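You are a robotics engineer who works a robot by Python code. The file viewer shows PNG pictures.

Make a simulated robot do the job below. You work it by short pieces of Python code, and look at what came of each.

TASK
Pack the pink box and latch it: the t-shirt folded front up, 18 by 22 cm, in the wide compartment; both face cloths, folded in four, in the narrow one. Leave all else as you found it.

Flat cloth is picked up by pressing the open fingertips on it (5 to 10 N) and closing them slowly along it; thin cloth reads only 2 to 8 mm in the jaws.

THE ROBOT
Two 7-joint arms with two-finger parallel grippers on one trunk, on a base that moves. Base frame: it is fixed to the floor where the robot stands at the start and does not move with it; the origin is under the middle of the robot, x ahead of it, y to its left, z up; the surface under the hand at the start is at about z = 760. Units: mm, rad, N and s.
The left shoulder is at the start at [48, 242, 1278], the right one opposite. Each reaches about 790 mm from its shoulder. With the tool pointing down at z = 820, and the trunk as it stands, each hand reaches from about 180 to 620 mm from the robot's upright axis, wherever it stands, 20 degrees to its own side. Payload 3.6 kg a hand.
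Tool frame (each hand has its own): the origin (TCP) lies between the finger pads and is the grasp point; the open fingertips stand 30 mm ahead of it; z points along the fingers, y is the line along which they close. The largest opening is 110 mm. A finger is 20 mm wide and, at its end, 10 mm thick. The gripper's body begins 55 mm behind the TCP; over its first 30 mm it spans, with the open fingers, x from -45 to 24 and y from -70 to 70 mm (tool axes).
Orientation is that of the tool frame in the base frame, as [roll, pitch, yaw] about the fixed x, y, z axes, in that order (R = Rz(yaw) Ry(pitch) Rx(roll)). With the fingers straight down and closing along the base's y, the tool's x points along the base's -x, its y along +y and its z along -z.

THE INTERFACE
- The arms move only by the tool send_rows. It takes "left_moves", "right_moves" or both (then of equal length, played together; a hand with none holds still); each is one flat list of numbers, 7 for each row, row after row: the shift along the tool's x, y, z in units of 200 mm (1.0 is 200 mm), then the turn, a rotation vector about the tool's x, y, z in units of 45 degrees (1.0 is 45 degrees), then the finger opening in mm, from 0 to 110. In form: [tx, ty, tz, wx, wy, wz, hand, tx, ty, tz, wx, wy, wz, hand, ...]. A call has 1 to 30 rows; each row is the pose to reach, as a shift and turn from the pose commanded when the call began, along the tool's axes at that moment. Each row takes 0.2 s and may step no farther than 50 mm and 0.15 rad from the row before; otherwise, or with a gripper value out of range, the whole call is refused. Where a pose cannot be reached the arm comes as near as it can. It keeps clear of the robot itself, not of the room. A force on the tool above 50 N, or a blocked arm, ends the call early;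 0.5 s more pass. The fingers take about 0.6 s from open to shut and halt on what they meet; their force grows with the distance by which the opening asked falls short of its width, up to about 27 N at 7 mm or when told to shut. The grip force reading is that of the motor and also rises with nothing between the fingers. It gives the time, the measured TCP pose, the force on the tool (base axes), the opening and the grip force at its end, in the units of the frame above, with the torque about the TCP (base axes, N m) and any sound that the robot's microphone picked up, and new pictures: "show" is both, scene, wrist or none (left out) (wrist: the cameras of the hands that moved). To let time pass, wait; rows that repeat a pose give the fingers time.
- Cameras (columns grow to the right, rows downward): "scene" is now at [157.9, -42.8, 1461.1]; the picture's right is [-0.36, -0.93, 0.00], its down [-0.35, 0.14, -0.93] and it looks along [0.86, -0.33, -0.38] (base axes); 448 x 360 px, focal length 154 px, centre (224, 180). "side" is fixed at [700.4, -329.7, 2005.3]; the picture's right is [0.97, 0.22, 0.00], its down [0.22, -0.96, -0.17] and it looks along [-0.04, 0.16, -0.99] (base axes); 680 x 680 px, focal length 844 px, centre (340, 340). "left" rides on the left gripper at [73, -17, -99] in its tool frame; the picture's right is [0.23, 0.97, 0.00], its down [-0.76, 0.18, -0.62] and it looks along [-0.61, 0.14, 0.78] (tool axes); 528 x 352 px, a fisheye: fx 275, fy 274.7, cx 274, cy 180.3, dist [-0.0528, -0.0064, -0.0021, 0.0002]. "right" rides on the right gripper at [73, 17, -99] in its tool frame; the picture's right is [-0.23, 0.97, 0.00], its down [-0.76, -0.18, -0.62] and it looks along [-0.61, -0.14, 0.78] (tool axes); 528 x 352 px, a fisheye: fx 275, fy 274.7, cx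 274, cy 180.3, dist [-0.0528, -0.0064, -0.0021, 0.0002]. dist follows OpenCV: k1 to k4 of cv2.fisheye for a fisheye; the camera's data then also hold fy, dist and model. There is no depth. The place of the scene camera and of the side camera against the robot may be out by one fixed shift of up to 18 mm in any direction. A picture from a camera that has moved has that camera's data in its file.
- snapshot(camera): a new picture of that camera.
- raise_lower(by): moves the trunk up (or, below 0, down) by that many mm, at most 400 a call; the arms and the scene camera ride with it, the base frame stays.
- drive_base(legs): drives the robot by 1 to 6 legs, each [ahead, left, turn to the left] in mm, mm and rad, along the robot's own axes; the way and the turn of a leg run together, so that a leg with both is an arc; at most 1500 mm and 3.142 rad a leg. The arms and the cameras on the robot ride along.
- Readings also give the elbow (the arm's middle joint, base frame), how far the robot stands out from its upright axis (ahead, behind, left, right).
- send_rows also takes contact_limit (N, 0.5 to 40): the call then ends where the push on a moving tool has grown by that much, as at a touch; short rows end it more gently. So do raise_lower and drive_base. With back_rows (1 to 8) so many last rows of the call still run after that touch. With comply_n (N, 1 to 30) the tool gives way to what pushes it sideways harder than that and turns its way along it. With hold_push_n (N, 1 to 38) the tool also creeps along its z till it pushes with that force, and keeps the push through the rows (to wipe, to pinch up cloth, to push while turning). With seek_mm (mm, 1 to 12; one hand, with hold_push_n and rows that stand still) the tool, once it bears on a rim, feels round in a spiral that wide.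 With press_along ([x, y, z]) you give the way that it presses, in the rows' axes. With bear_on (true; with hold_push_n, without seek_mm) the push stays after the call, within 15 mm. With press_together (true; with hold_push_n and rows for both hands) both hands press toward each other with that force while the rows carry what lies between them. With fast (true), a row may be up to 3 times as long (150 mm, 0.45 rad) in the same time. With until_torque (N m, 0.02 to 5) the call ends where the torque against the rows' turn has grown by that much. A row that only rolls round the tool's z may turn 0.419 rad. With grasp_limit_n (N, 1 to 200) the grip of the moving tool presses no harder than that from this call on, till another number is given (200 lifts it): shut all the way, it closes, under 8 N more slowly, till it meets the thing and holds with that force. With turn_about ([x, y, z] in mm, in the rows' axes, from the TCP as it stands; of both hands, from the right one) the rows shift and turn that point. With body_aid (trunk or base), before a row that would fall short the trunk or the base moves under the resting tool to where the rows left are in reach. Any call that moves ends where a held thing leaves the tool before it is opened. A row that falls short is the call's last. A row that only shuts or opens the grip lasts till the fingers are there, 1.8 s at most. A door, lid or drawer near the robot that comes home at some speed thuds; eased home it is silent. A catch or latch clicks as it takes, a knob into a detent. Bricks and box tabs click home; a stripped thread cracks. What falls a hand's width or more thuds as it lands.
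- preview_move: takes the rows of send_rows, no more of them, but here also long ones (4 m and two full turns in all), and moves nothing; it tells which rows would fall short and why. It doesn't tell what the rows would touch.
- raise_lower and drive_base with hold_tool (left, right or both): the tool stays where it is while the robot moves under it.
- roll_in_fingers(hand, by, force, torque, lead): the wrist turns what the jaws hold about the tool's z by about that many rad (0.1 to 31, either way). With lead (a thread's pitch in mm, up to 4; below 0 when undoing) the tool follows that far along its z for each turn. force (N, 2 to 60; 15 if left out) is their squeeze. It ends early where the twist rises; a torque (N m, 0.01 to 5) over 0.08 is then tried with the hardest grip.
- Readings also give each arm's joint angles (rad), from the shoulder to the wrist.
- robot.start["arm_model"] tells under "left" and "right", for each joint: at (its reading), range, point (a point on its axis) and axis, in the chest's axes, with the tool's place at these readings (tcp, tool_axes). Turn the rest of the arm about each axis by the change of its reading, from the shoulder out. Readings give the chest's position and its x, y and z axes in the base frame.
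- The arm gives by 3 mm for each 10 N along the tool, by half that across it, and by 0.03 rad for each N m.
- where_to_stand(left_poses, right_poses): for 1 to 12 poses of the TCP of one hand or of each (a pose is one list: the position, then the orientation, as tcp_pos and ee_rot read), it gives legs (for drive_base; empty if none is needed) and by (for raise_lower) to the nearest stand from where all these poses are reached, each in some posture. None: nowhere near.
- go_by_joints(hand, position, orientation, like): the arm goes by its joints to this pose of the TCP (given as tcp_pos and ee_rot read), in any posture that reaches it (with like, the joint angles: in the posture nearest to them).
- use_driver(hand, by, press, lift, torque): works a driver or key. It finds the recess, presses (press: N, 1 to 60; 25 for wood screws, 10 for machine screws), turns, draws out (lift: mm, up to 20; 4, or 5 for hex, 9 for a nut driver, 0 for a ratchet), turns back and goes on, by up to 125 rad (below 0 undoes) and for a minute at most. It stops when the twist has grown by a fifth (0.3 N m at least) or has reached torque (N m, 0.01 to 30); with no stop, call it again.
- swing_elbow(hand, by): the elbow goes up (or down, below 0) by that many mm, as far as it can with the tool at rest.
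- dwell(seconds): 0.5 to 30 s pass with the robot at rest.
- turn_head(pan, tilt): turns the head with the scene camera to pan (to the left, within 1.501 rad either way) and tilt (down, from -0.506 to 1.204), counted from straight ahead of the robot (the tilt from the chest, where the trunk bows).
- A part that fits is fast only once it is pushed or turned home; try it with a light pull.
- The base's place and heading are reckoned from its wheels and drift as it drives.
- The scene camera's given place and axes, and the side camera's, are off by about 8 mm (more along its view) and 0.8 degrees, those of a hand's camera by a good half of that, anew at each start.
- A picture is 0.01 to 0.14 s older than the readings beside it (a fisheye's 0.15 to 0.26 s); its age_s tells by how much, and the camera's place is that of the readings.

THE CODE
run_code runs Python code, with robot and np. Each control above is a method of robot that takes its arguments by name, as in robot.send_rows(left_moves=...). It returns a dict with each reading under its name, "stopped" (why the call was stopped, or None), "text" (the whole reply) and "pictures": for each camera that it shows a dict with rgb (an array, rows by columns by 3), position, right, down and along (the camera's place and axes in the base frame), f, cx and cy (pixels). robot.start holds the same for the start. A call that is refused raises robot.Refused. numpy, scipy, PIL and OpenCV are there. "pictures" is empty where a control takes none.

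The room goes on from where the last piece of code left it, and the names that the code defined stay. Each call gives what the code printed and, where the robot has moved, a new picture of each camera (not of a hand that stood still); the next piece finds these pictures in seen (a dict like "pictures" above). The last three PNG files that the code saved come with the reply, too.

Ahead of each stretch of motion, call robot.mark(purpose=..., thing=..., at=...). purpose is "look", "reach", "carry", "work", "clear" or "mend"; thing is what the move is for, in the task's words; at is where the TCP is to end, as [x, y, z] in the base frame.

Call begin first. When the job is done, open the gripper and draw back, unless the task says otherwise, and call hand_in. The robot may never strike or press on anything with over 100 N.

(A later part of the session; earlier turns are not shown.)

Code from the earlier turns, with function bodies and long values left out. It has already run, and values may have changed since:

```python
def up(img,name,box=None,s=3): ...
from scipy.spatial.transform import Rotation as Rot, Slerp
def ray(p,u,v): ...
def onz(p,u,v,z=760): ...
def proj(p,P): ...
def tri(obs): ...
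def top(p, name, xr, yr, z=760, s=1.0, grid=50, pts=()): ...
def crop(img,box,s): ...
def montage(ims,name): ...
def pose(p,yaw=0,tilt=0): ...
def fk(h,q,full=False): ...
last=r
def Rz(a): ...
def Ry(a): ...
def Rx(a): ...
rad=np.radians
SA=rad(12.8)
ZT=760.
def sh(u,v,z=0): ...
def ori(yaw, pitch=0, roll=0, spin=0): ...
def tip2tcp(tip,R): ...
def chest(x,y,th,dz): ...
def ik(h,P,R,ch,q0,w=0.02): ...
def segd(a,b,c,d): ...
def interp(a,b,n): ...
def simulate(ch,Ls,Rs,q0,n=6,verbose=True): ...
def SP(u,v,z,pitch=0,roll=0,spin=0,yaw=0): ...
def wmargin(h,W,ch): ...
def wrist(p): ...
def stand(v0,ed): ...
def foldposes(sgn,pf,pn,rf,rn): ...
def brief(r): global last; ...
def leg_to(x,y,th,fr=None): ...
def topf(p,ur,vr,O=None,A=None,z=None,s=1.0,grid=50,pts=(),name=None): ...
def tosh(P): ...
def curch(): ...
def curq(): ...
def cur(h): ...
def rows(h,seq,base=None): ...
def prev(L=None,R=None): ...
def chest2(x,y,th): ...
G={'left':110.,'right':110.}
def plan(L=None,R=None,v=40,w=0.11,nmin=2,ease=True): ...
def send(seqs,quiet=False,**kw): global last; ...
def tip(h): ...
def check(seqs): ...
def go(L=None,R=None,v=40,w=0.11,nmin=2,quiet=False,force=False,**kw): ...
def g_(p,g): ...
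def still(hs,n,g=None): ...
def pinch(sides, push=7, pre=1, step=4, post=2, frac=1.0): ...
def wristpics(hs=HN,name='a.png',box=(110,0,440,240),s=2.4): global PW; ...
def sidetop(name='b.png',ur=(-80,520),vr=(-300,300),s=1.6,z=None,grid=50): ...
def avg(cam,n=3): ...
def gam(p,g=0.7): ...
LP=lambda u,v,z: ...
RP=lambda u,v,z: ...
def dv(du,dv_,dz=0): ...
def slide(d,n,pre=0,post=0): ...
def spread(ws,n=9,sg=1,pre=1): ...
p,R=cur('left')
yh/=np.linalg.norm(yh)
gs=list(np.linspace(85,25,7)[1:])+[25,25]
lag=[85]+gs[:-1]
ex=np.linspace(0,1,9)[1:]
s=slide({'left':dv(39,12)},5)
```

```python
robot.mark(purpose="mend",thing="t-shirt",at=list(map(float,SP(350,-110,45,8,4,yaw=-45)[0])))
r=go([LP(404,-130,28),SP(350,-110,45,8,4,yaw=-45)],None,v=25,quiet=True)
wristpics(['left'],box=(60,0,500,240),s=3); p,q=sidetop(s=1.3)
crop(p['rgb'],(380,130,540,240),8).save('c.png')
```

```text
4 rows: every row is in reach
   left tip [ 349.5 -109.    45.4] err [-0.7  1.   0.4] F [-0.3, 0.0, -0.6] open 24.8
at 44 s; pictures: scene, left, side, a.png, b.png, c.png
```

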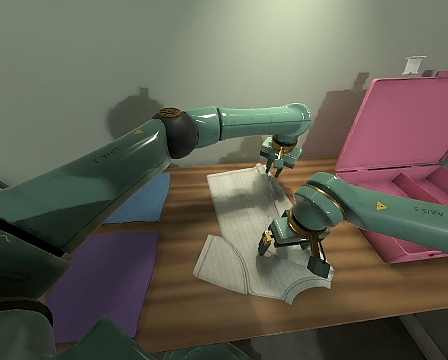

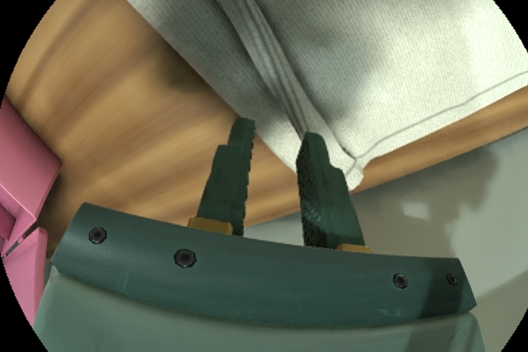

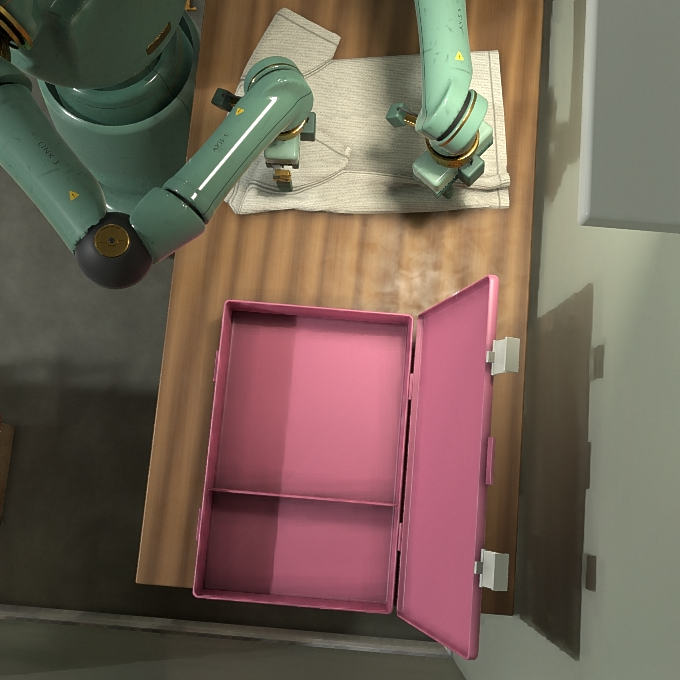

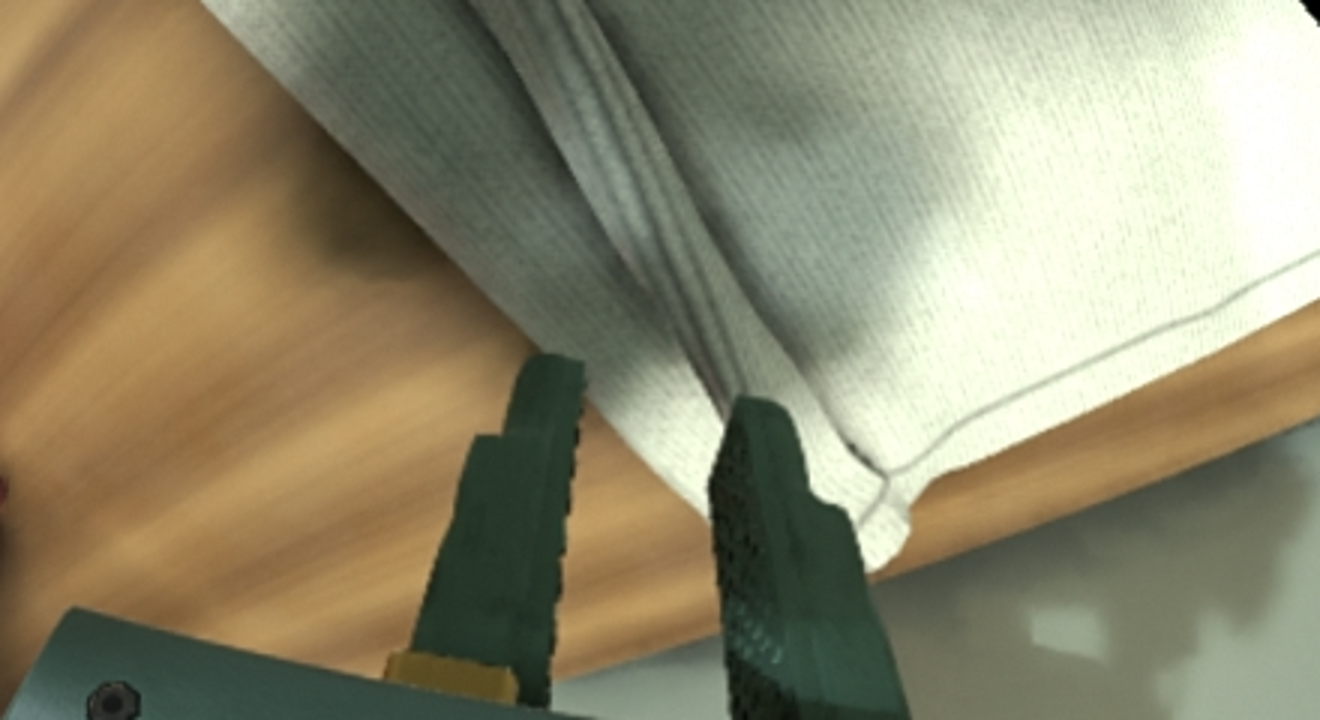

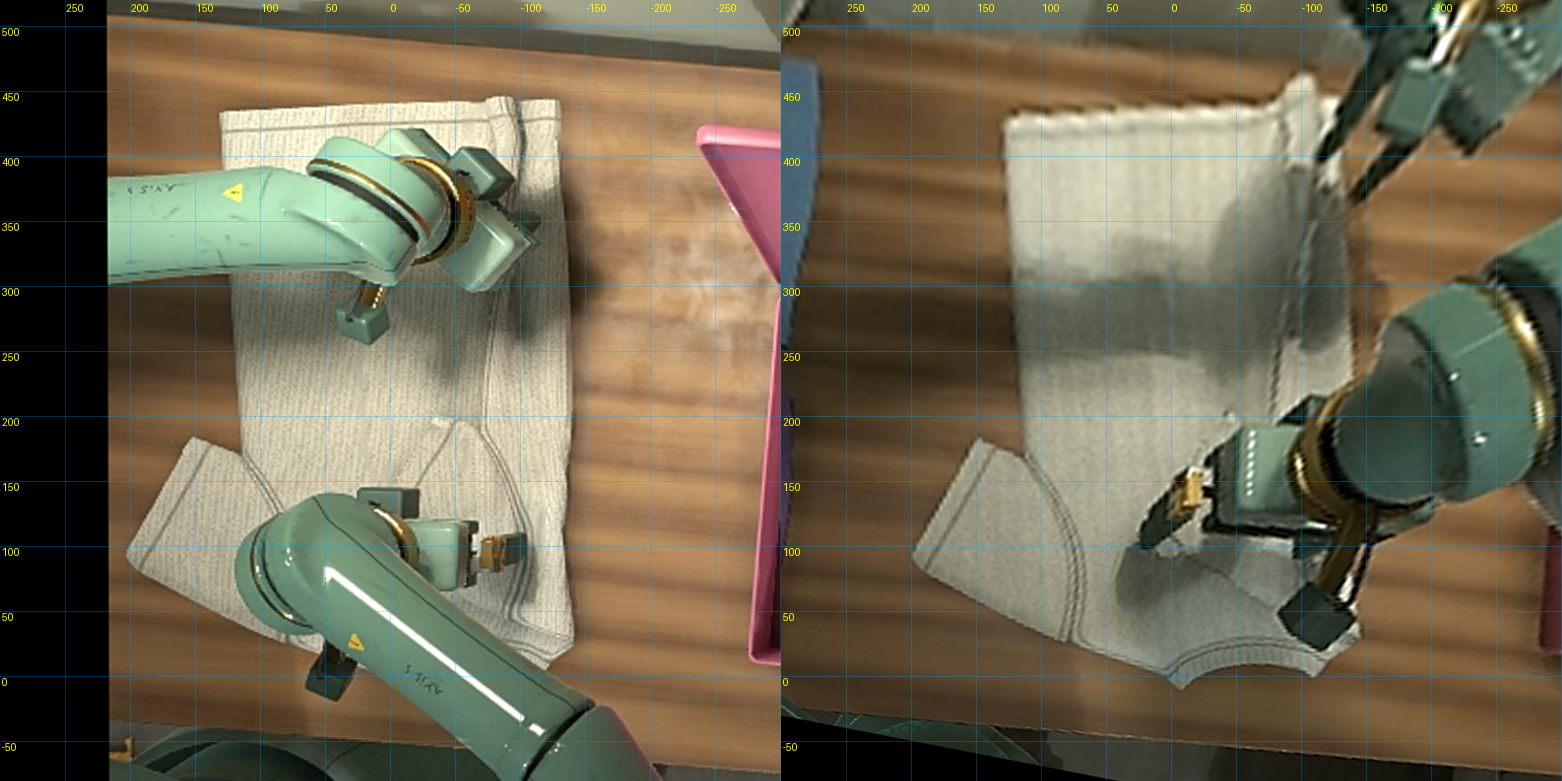

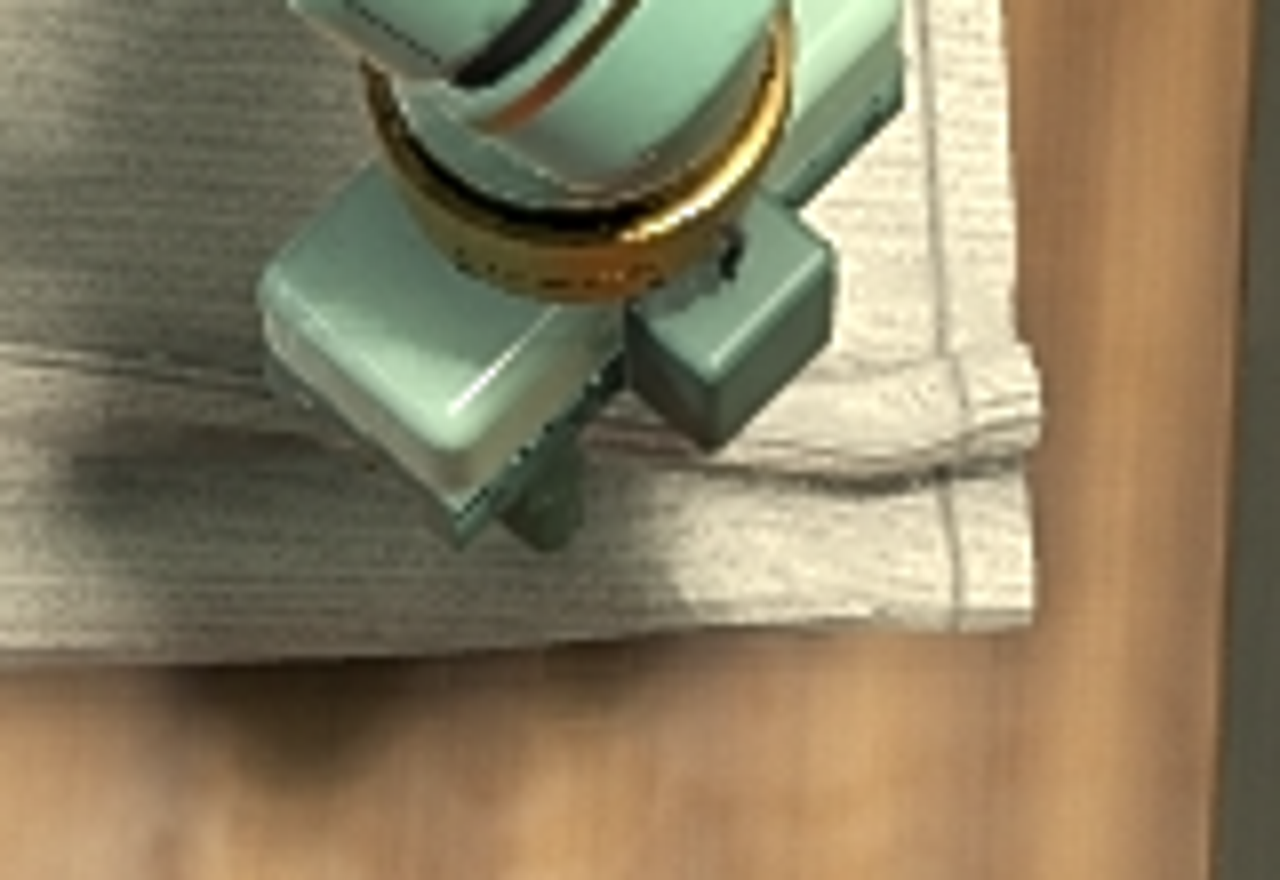

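```python
robot.mark(purpose="mend",thing="t-shirt",at=list(map(float,sh(400,-10,70))))
BP=lambda u,v,z:SP(u,v,z,14,0,yaw=-42)
r=go([BP(385,-132,36),BP(395,-128,17),BP(400,-95,15),BP(402,-45,15),BP(400,0,42)],None,v=20,quiet=True)
wristpics(['left'],box=(0,0,500,240),s=3); p,q=sidetop(s=1.3)
```

```text
12 rows: every row is in reach
   left tip [400.7  -1.6  41.3] err [ 1.1 -1.5 -0.7] F [-0.5, -0.2, -0.4] open 24.8
at 47 s; pictures: scene, left, side, a.png, b.png
```

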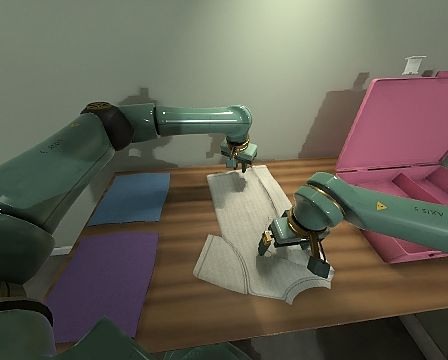

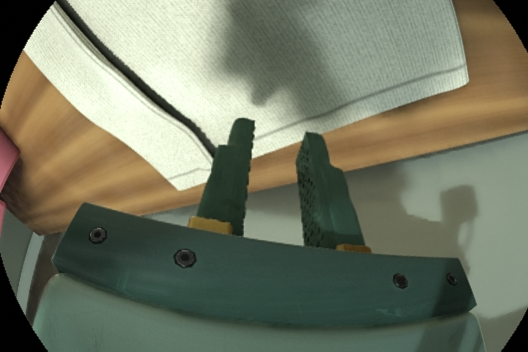

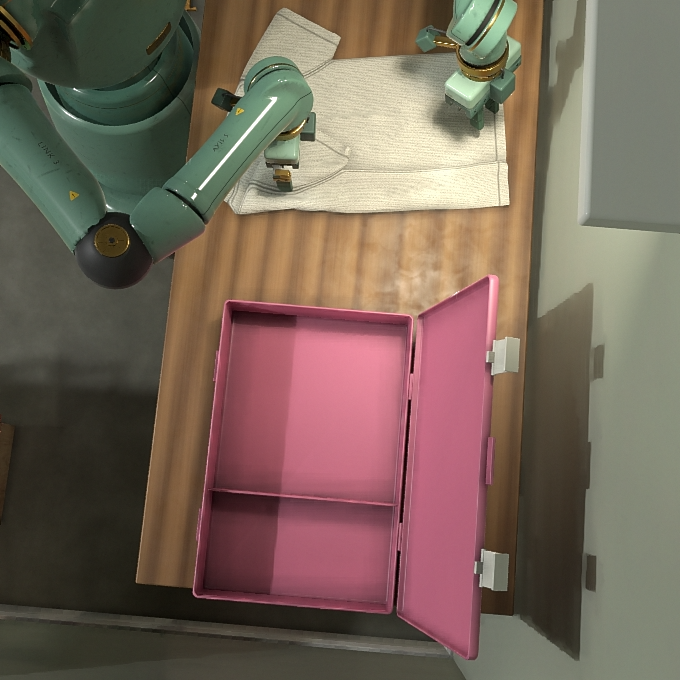

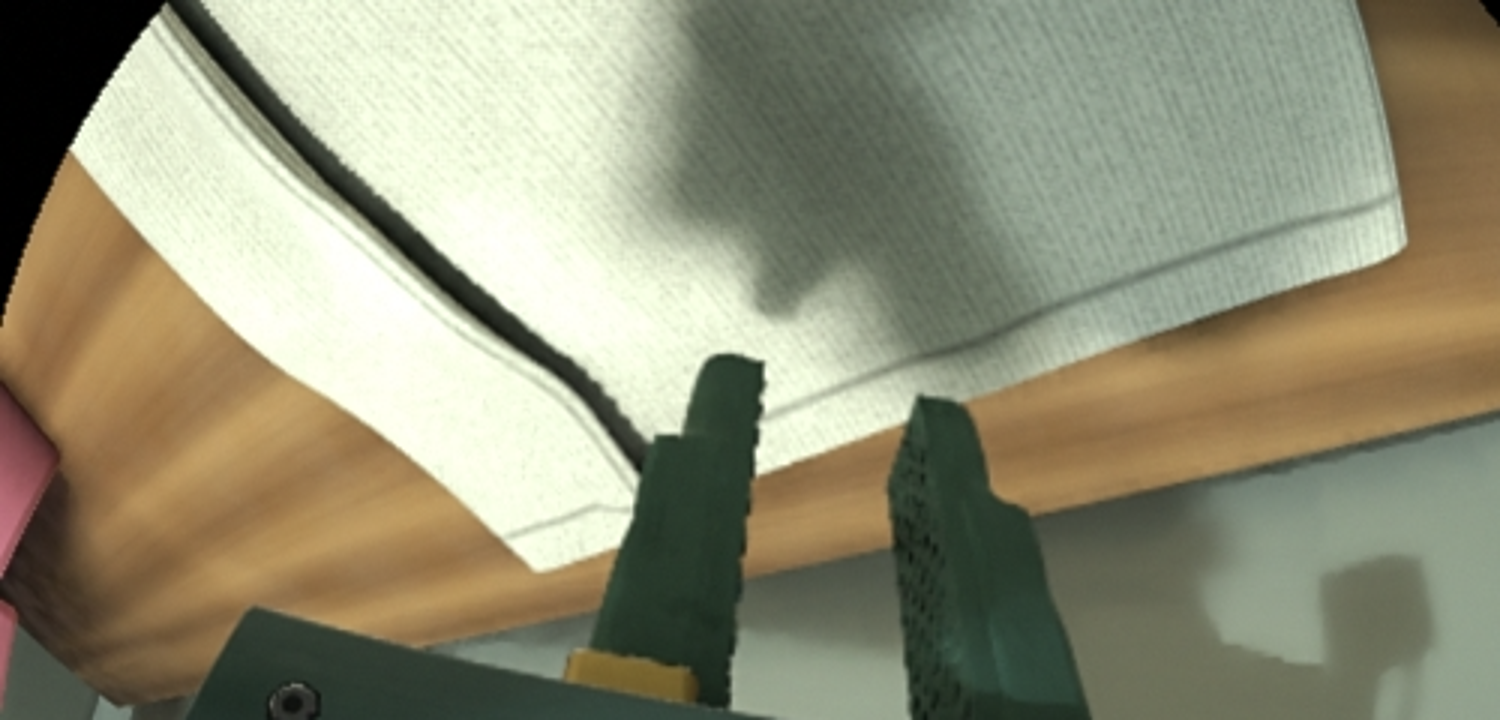

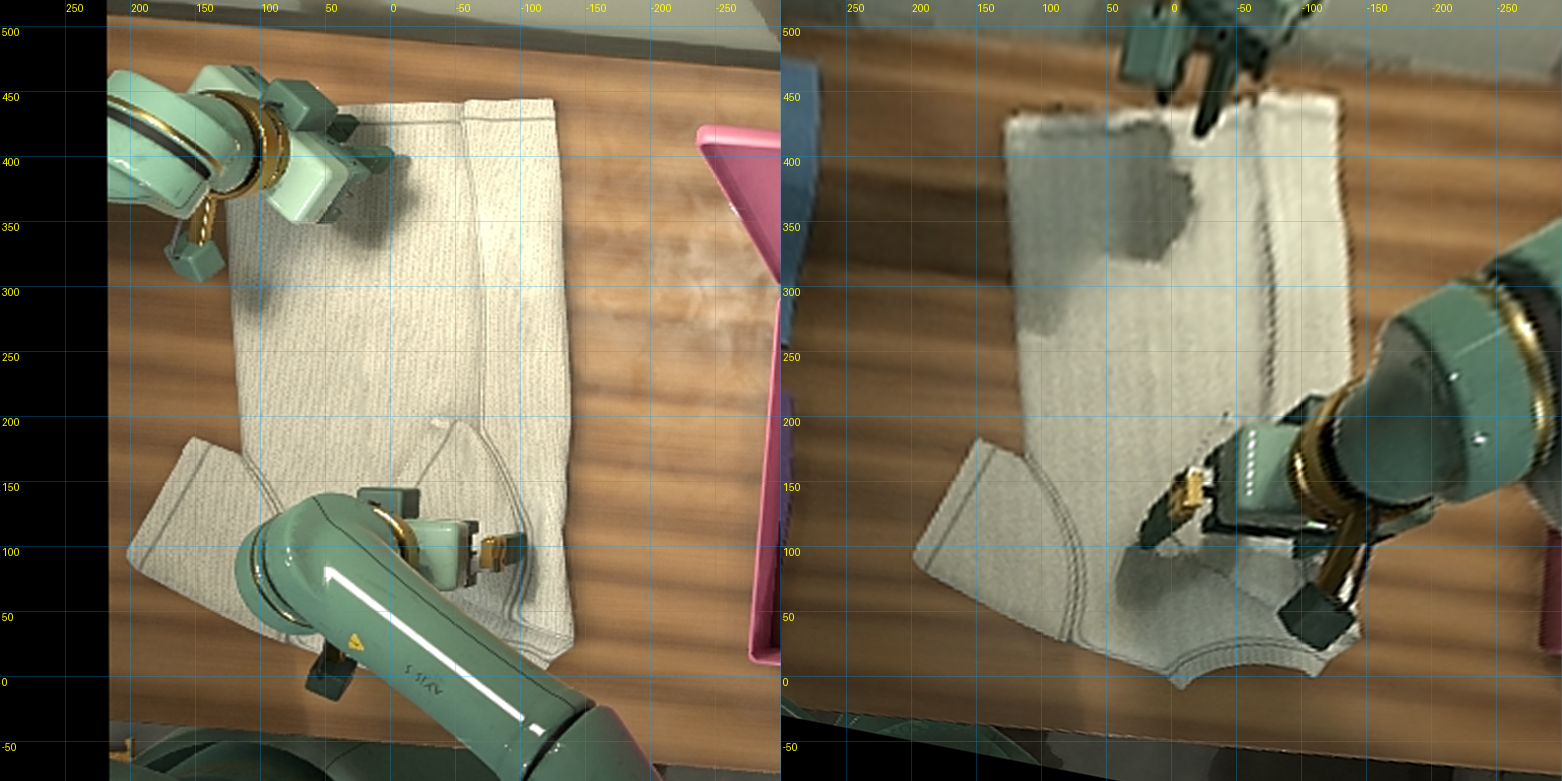

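```python
def SPr(u,v,z,pitch,yaw,roll,ax=3):
    a=Rz(SA+rad(ax))[:,0]; R=Rot.from_rotvec(a*rad(roll)).as_matrix()@ori(SA+rad(yaw),rad(pitch)); return (tip2tcp(sh(u,v,z),R),R)
L=[SPr(405,40,45,16,-28,0),SPr(408,80,42,17,-12,0),SPr(412,111,30,18,2,0),SPr(414,111,5,18,2,0),SPr(416,55,42,19,2,15),SPr(418,10,16,22,2,32)]
R=[SP(103,-39,40,0,2,yaw=-3),SP(100,80,50,0,0,yaw=8),SPr(96,185,28,0,14,0),SPr(96,185,2,0,14,0),SPr(99,130,70,0,12,8),SPr(104,42,105,0,3,20),SPr(108,-88,20,0,-12,38)]
r=prev([L[0]]+L,R)
```

```text
right hand would fall short: row 7 (row 7: joint 7 at its end (1 is at the shoulder); short by 35.0 mm and 0.087 rad; another posture of the arm reaches the last pose; with body_aid the robot looks for a place from which the rows are in reach)
at 47 s; pictures: scene, side
```

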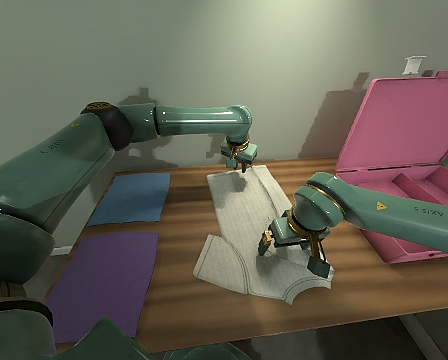

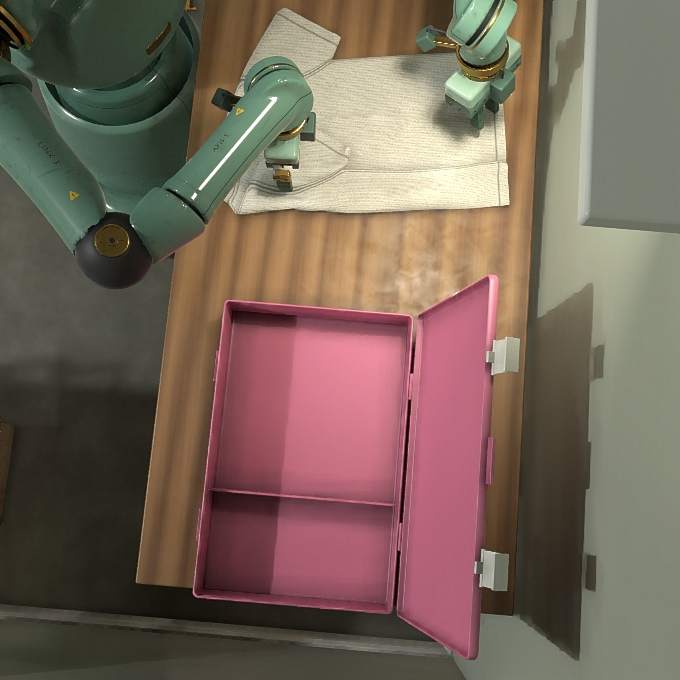

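```python
robot.mark(purpose="reach",thing="t-shirt",at=list(map(float,sh(96,185,32))))
r=go([g_(L[0],27),L[1],L[2]],[g_(R[0],110),g_(R[1],45),g_(R[2],27)],v=36,quiet=True)
wristpics()
def fingers(h,c=None,w=None):
    R=cur(h)[1]; c=tip(h) if c is None else c; w=last[h+'_opening'] if w is None else w
    return [tosh(c+R[:,0]*a+R[:,1]*s*(w/2+b)) for s in(1,-1) for a in(-10,10) for b in (0,10)]
montage([topf(PW['left'],(330,520),(20,220),s=4,grid=10,pts=fingers('left')),topf(PW['right'],(10,200),(80,280),s=4,grid=10,pts=fingers('right'))],'b.png')
```

```text
10 rows: every row is in reach
   left tip [411.6 112.3  30.6] err [-0.6  1.1  0.7] F [-0.2, -1.0, 0.7] open 24.8
   right tip [ 94.  186.8  26.4] err [-2.2  1.  -1.6] F [0.6, 0.1, 0.3] open 27.7
at 49 s; pictures: scene, right, left, side, a.png, b.png
```

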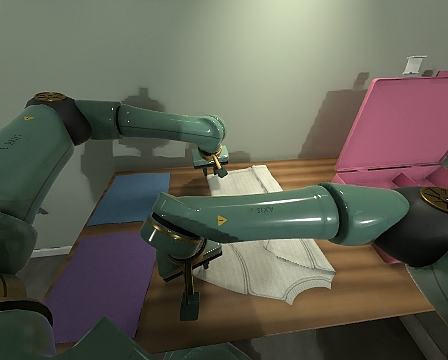

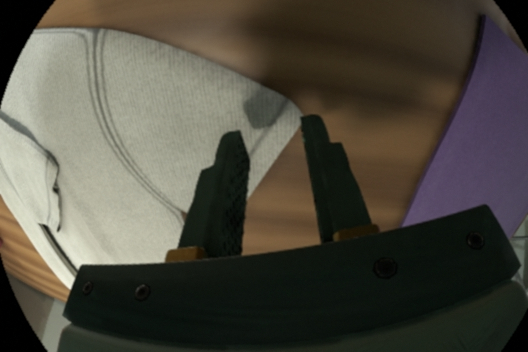

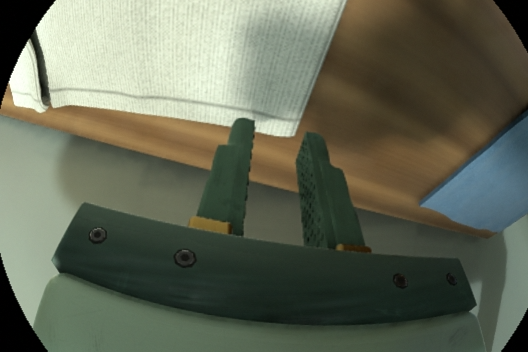

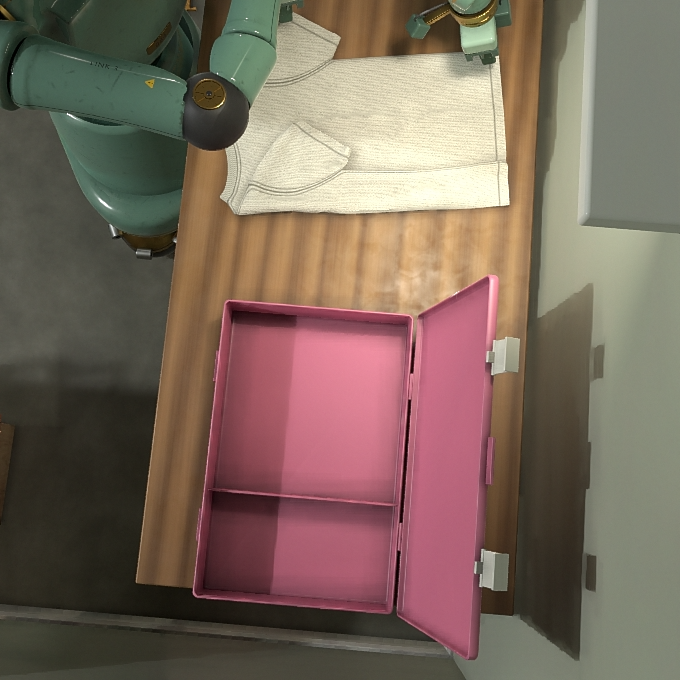

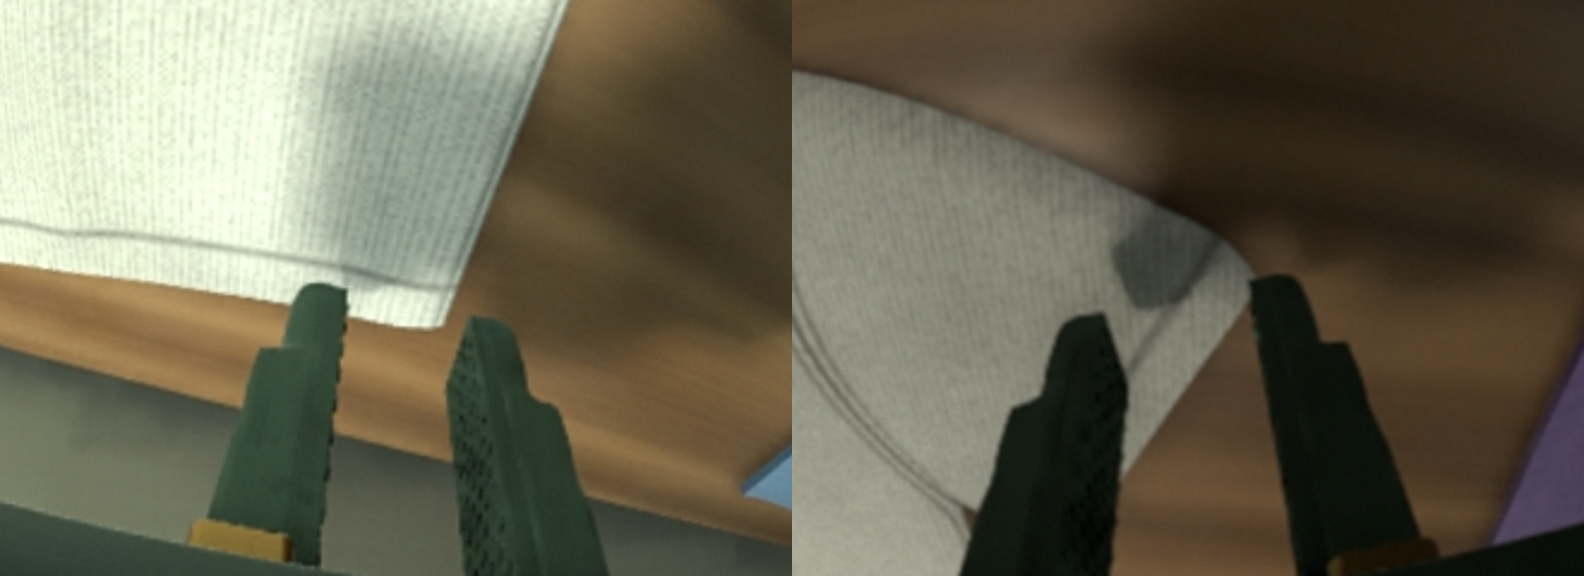

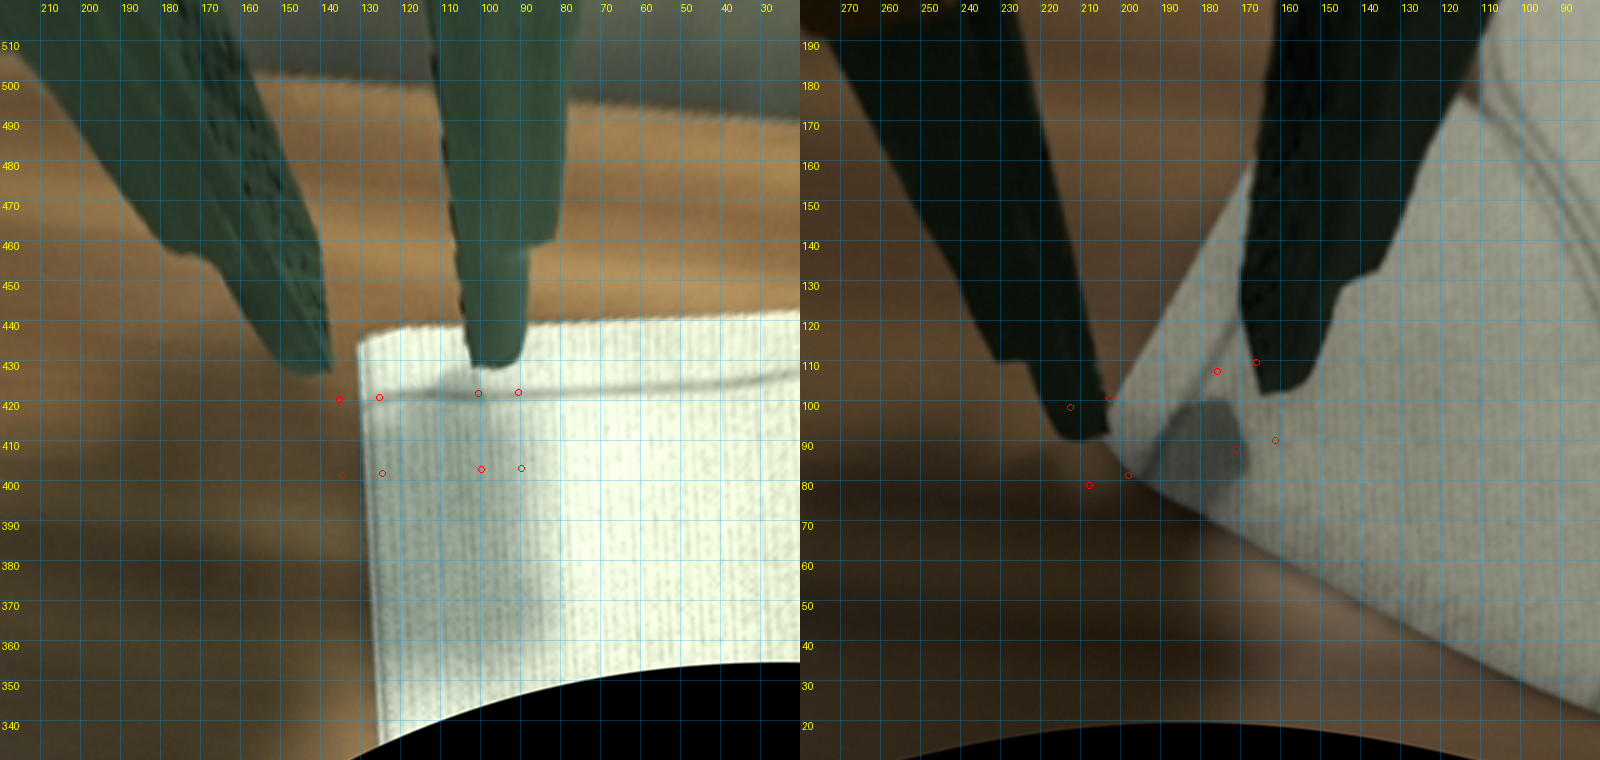

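```python
def pinch(sides,push=7,pre=3,step=4.5,post=1,frac=1.0,quiet=True):
    w=max(last[h+'_opening'] for h in sides); n=max(1,int(round((w-12.5)/step))); seqs={}
    for h,sg in sides.items():
        p,R=cur(h); w0=last[h+'_opening']; gs=[G[h]]*pre+list(np.linspace(w0,12.5,n+1)[1:])+[0]*(1+post)
        eff=[w0]*pre+gs[pre:]
        seqs[h]=[(p+R[:,1]*sg*frac*(w0-max(e,4))/2,R,g) for g,e in zip(gs,eff)]
    return send(seqs,hold_push_n=push,quiet=quiet)
G['left']=25
r=go([SPr(417,110.5,7,18,2,0)],[SPr(97,183,4.5,0,14,0)],v=14,quiet=True)
robot.mark(purpose="work",thing="t-shirt",at=list(map(float,sh(100,172,32))))
r=pinch({'left':-1,'right':-1},pre=4); print(r['t'])
wristpics(); p,q=sidetop(s=1.3)
```

```text
2 rows: every row is in reach
   left tip [416.4 110.3   6.6] err [-0.6 -0.3 -0.4] F [0.7, 0.5, 0.0] open 24.8
   right tip [ 98.6 182.1   4.9] err [ 1.7 -0.4  0.4] F [-0.2, -0.3, -0.3] open 27.7
   left tip [419.8 102.1   5.6] err [ 2.4  2.7 -1. ] F [0.0, -0.4, 4.6] open 2.9
   right tip [100.8 172.5   2.1] err [-1.1  1.5 -2.8] F [-2.2, 1.0, 9.4] open 1.3
52.2
at 52 s; pictures: scene, right, left, side, a.png, b.png
```

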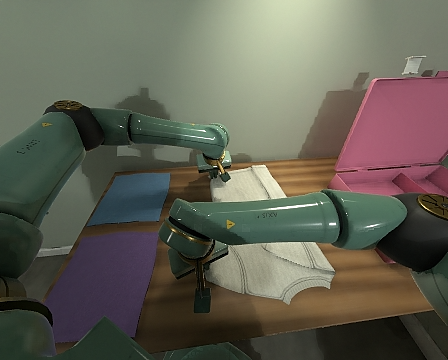

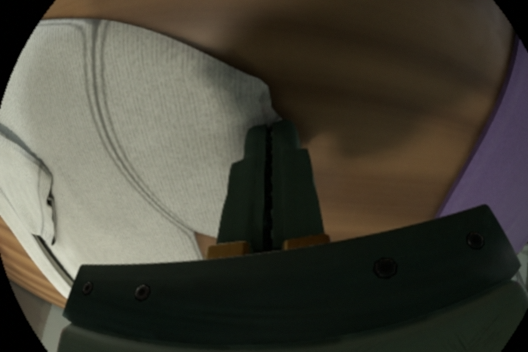

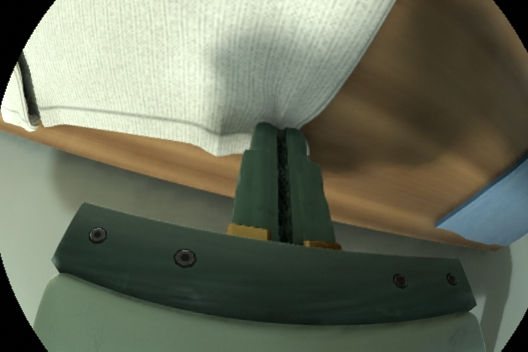

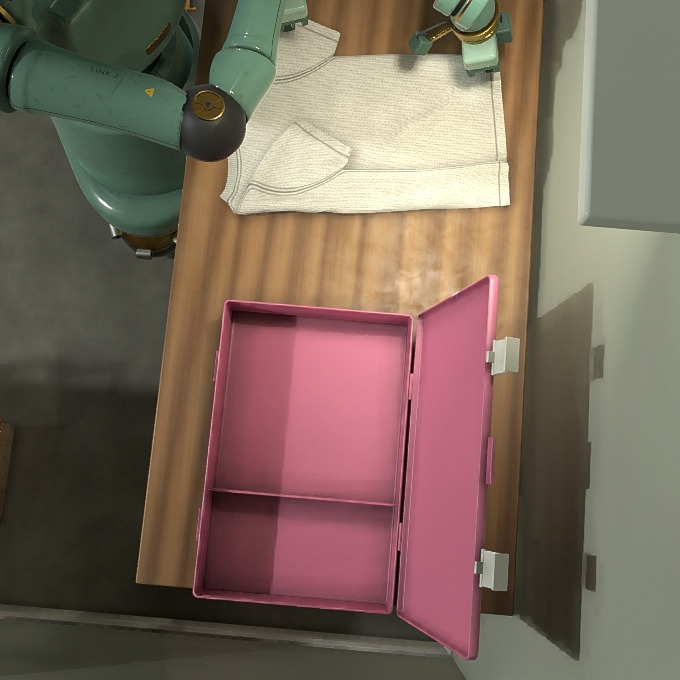

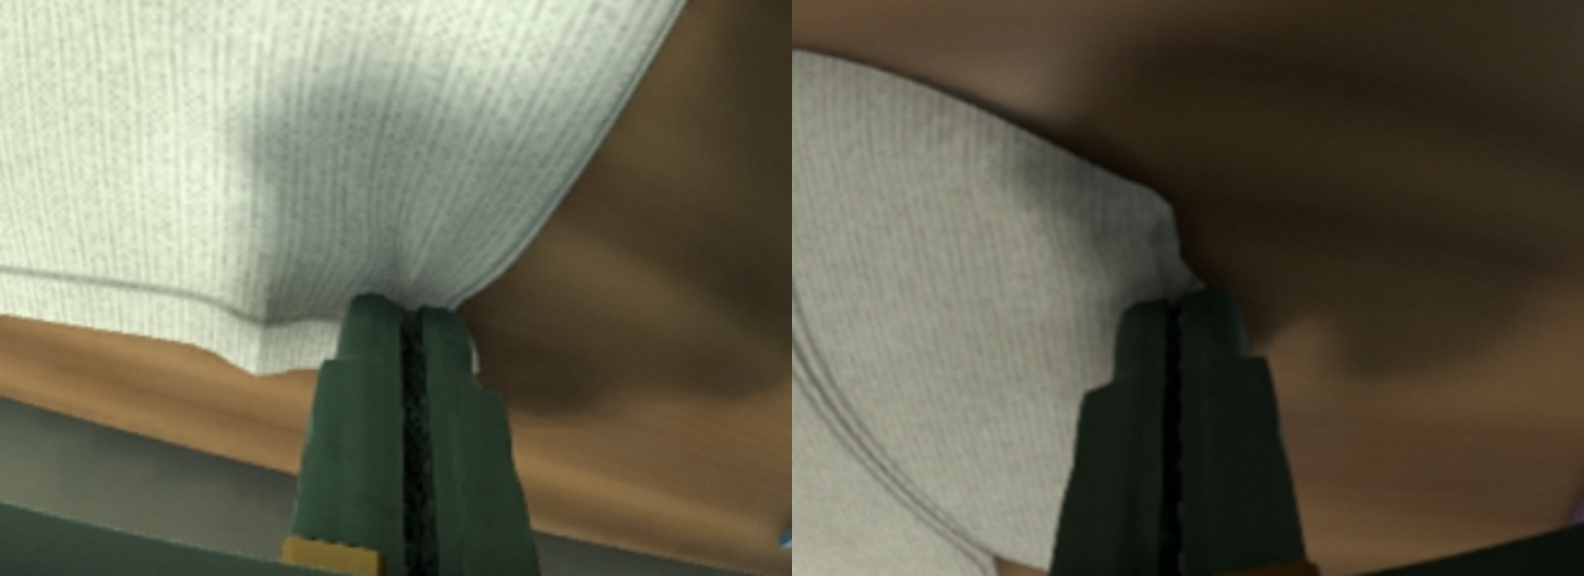

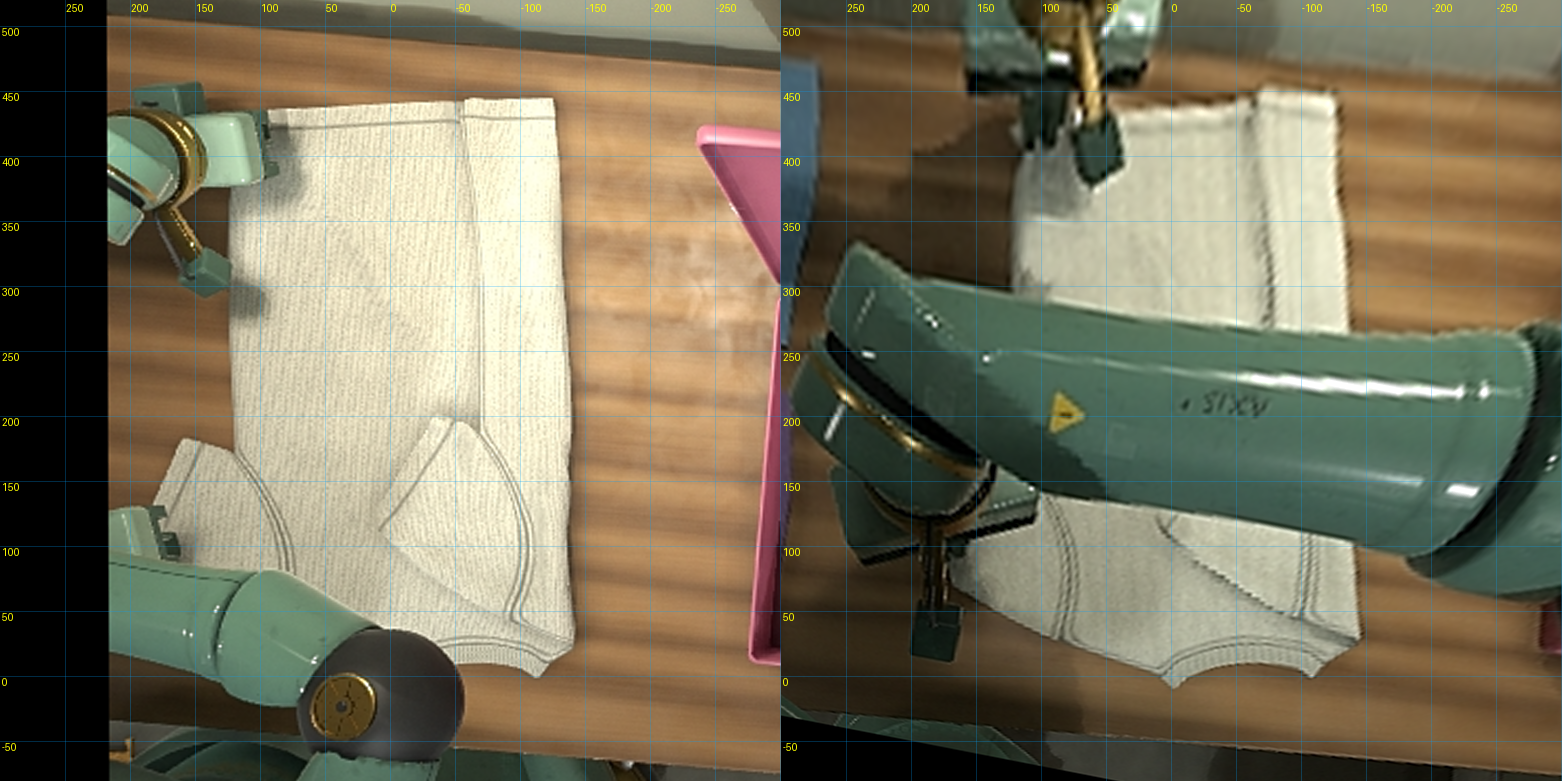

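```python
Lw=[SPr(420,87,27,18,2,4),SPr(422,55,41,19,2,15),SPr(423,24,31,21,2,26),SPr(423,9,20,23,2,33)]
Rw=[SPr(103,130,68,0,11,7),SPr(106,42,106,4,0,18),SPr(109,-40,72,10,-14,29),SPr(111,-84,26,14,-24,36)]
robot.mark(purpose="work",thing="t-shirt",at=list(map(float,Rw[-1][0])))
r=go(Lw,Rw,v=25,w=0.09)
wristpics(); p,q=sidetop(s=1.3)
```

```text
16 rows: every row is in reach
t 55.9 stopped None
 l pos [820.8, 235.3, 799.8] rot [2.529, 0.323, -3.114] F [-0.8, 0.3, -0.6] open 2.3 gf 3.3 q [ 1.8  -0.02 -1.99  0.66  2.09 -2.13  1.97] elb [ 617.  353. 1022.]
 r pos [542.2, 77.2, 808.8] rot [2.598, -0.063, 2.895] F [0.8, -0.3, 0.7] open 1.6 gf 27.4 q [ 1.43  0.69 -1.29  1.89 -1.95  1.49 -2.63] elb [ 297. -190.  954.]
 base [134.1, 341.5, -0.421] chest [231.6, 298.9, 1058.7] out [721.0, 319.0, 303.0, 488.0]
 left joints allow a turn about the tool's z of: [5.061, -1.047]
 right joints allow a turn about the tool's z of: [6.109, -0.349]
   left tip [422.5   8.4  16.5] err [-0.5 -0.7 -3.5] F [-0.8, 0.3, -0.6] open 2.3
   right tip [110.3 -84.9  23.2] err [-0.4 -0.8 -2.7] F [0.8, -0.3, 0.7] open 1.6
at 59 s; pictures: scene, right, left, side, a.png, b.png
```

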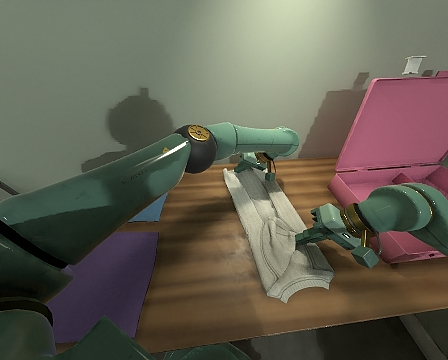

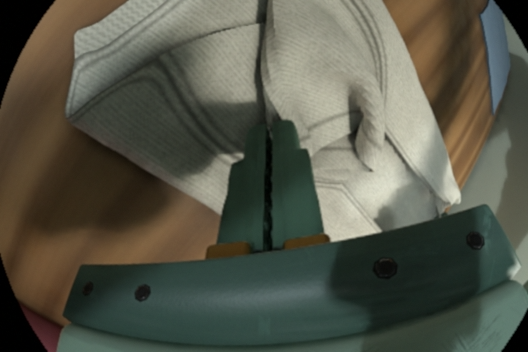

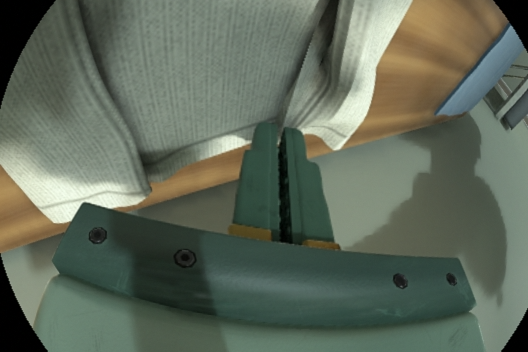

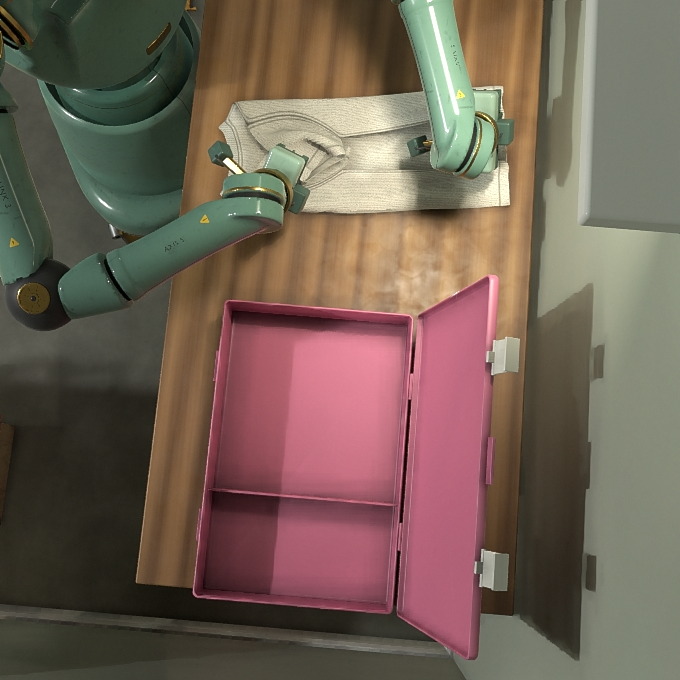

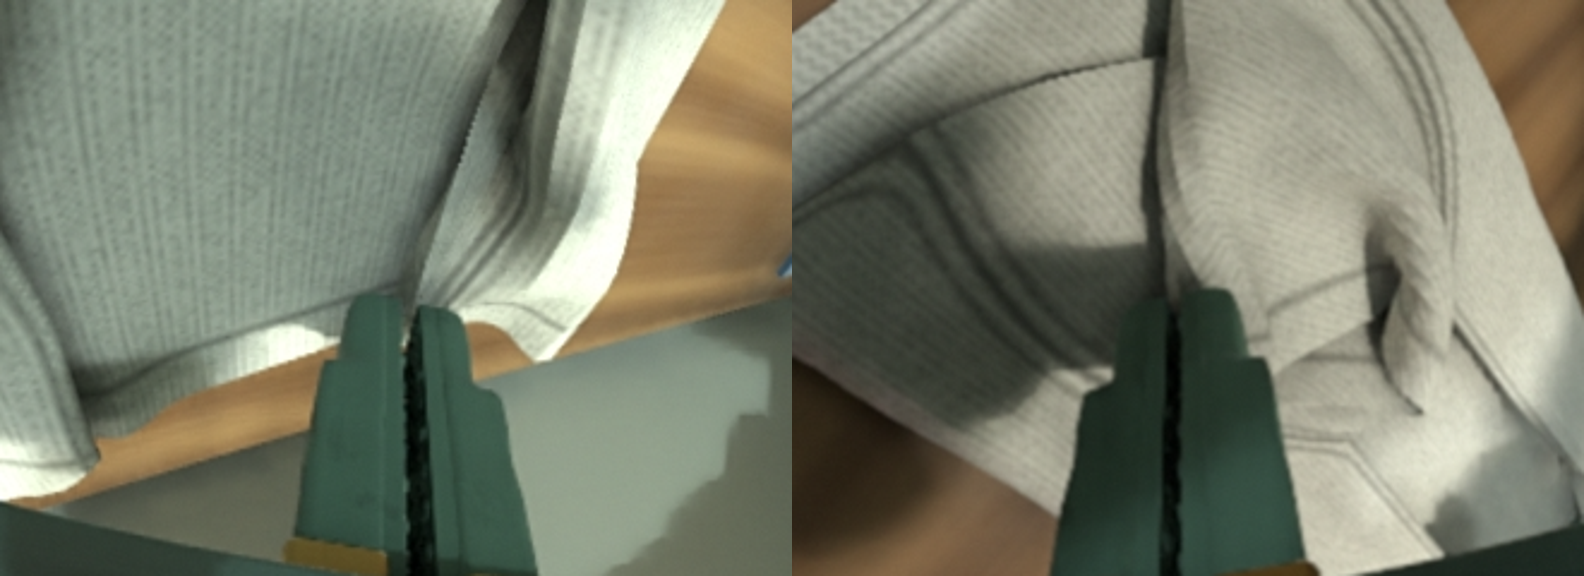

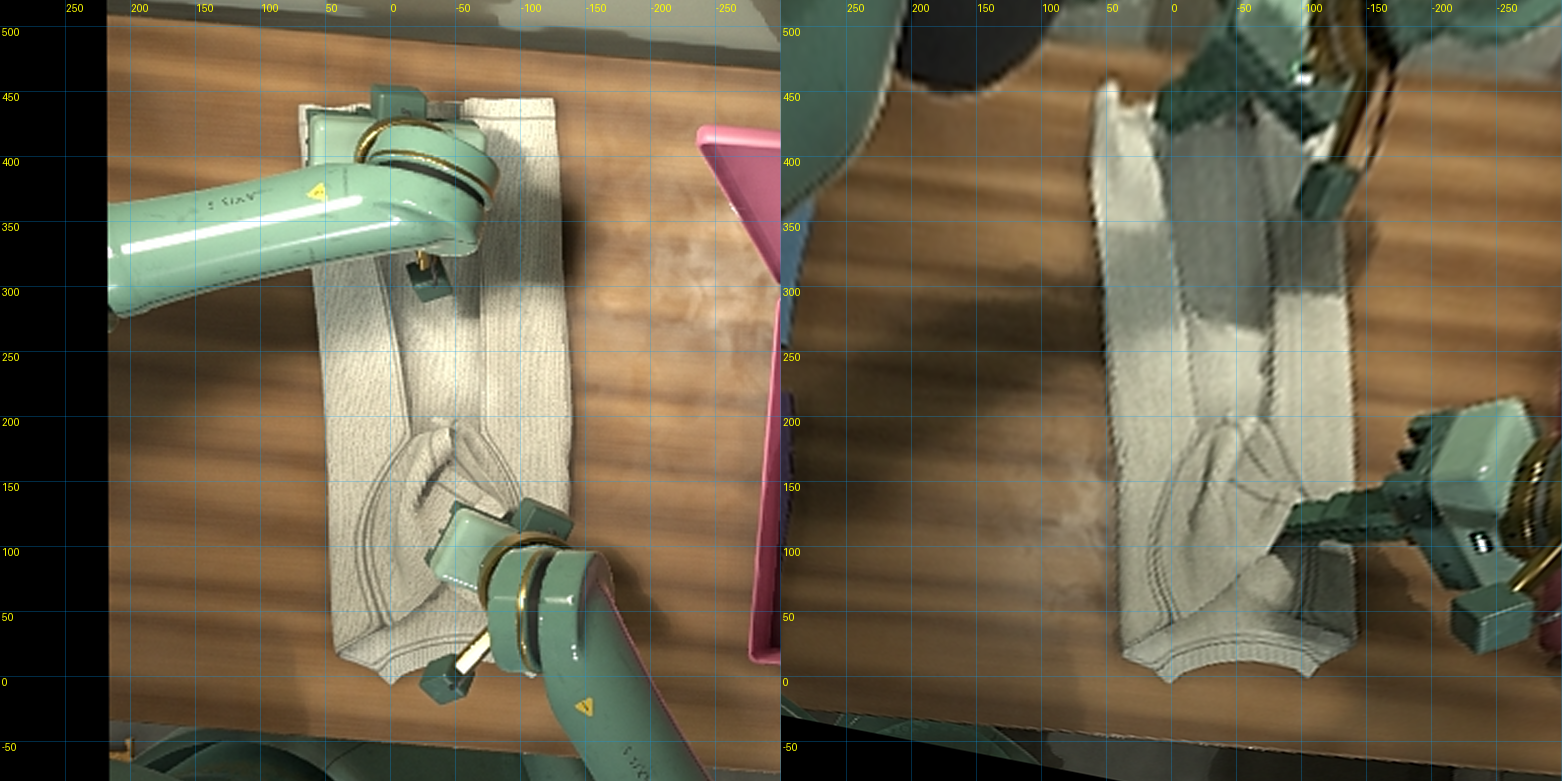

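```python
r=go([SPr(424,-16,19,24,2,29)],[SPr(111,-98,23,14,-24,36)],v=10,quiet=True)
wristpics(); p,q=sidetop(s=2,ur=(-30,470),vr=(-230,150),z=ZT+8,grid=20)
```

```text
3 rows: every row is in reach
   left tip [423.  -15.9  19.7] err [-0.7 -0.2  0.7] F [-0.9, 0.8, 0.5] open 2.3
   right tip [112.2 -98.   25. ] err [1.2 0.3 2. ] F [-0.8, -0.2, 0.3] open 1.6
at 68 s; pictures: scene, right, left, side, a.png, b.png
```

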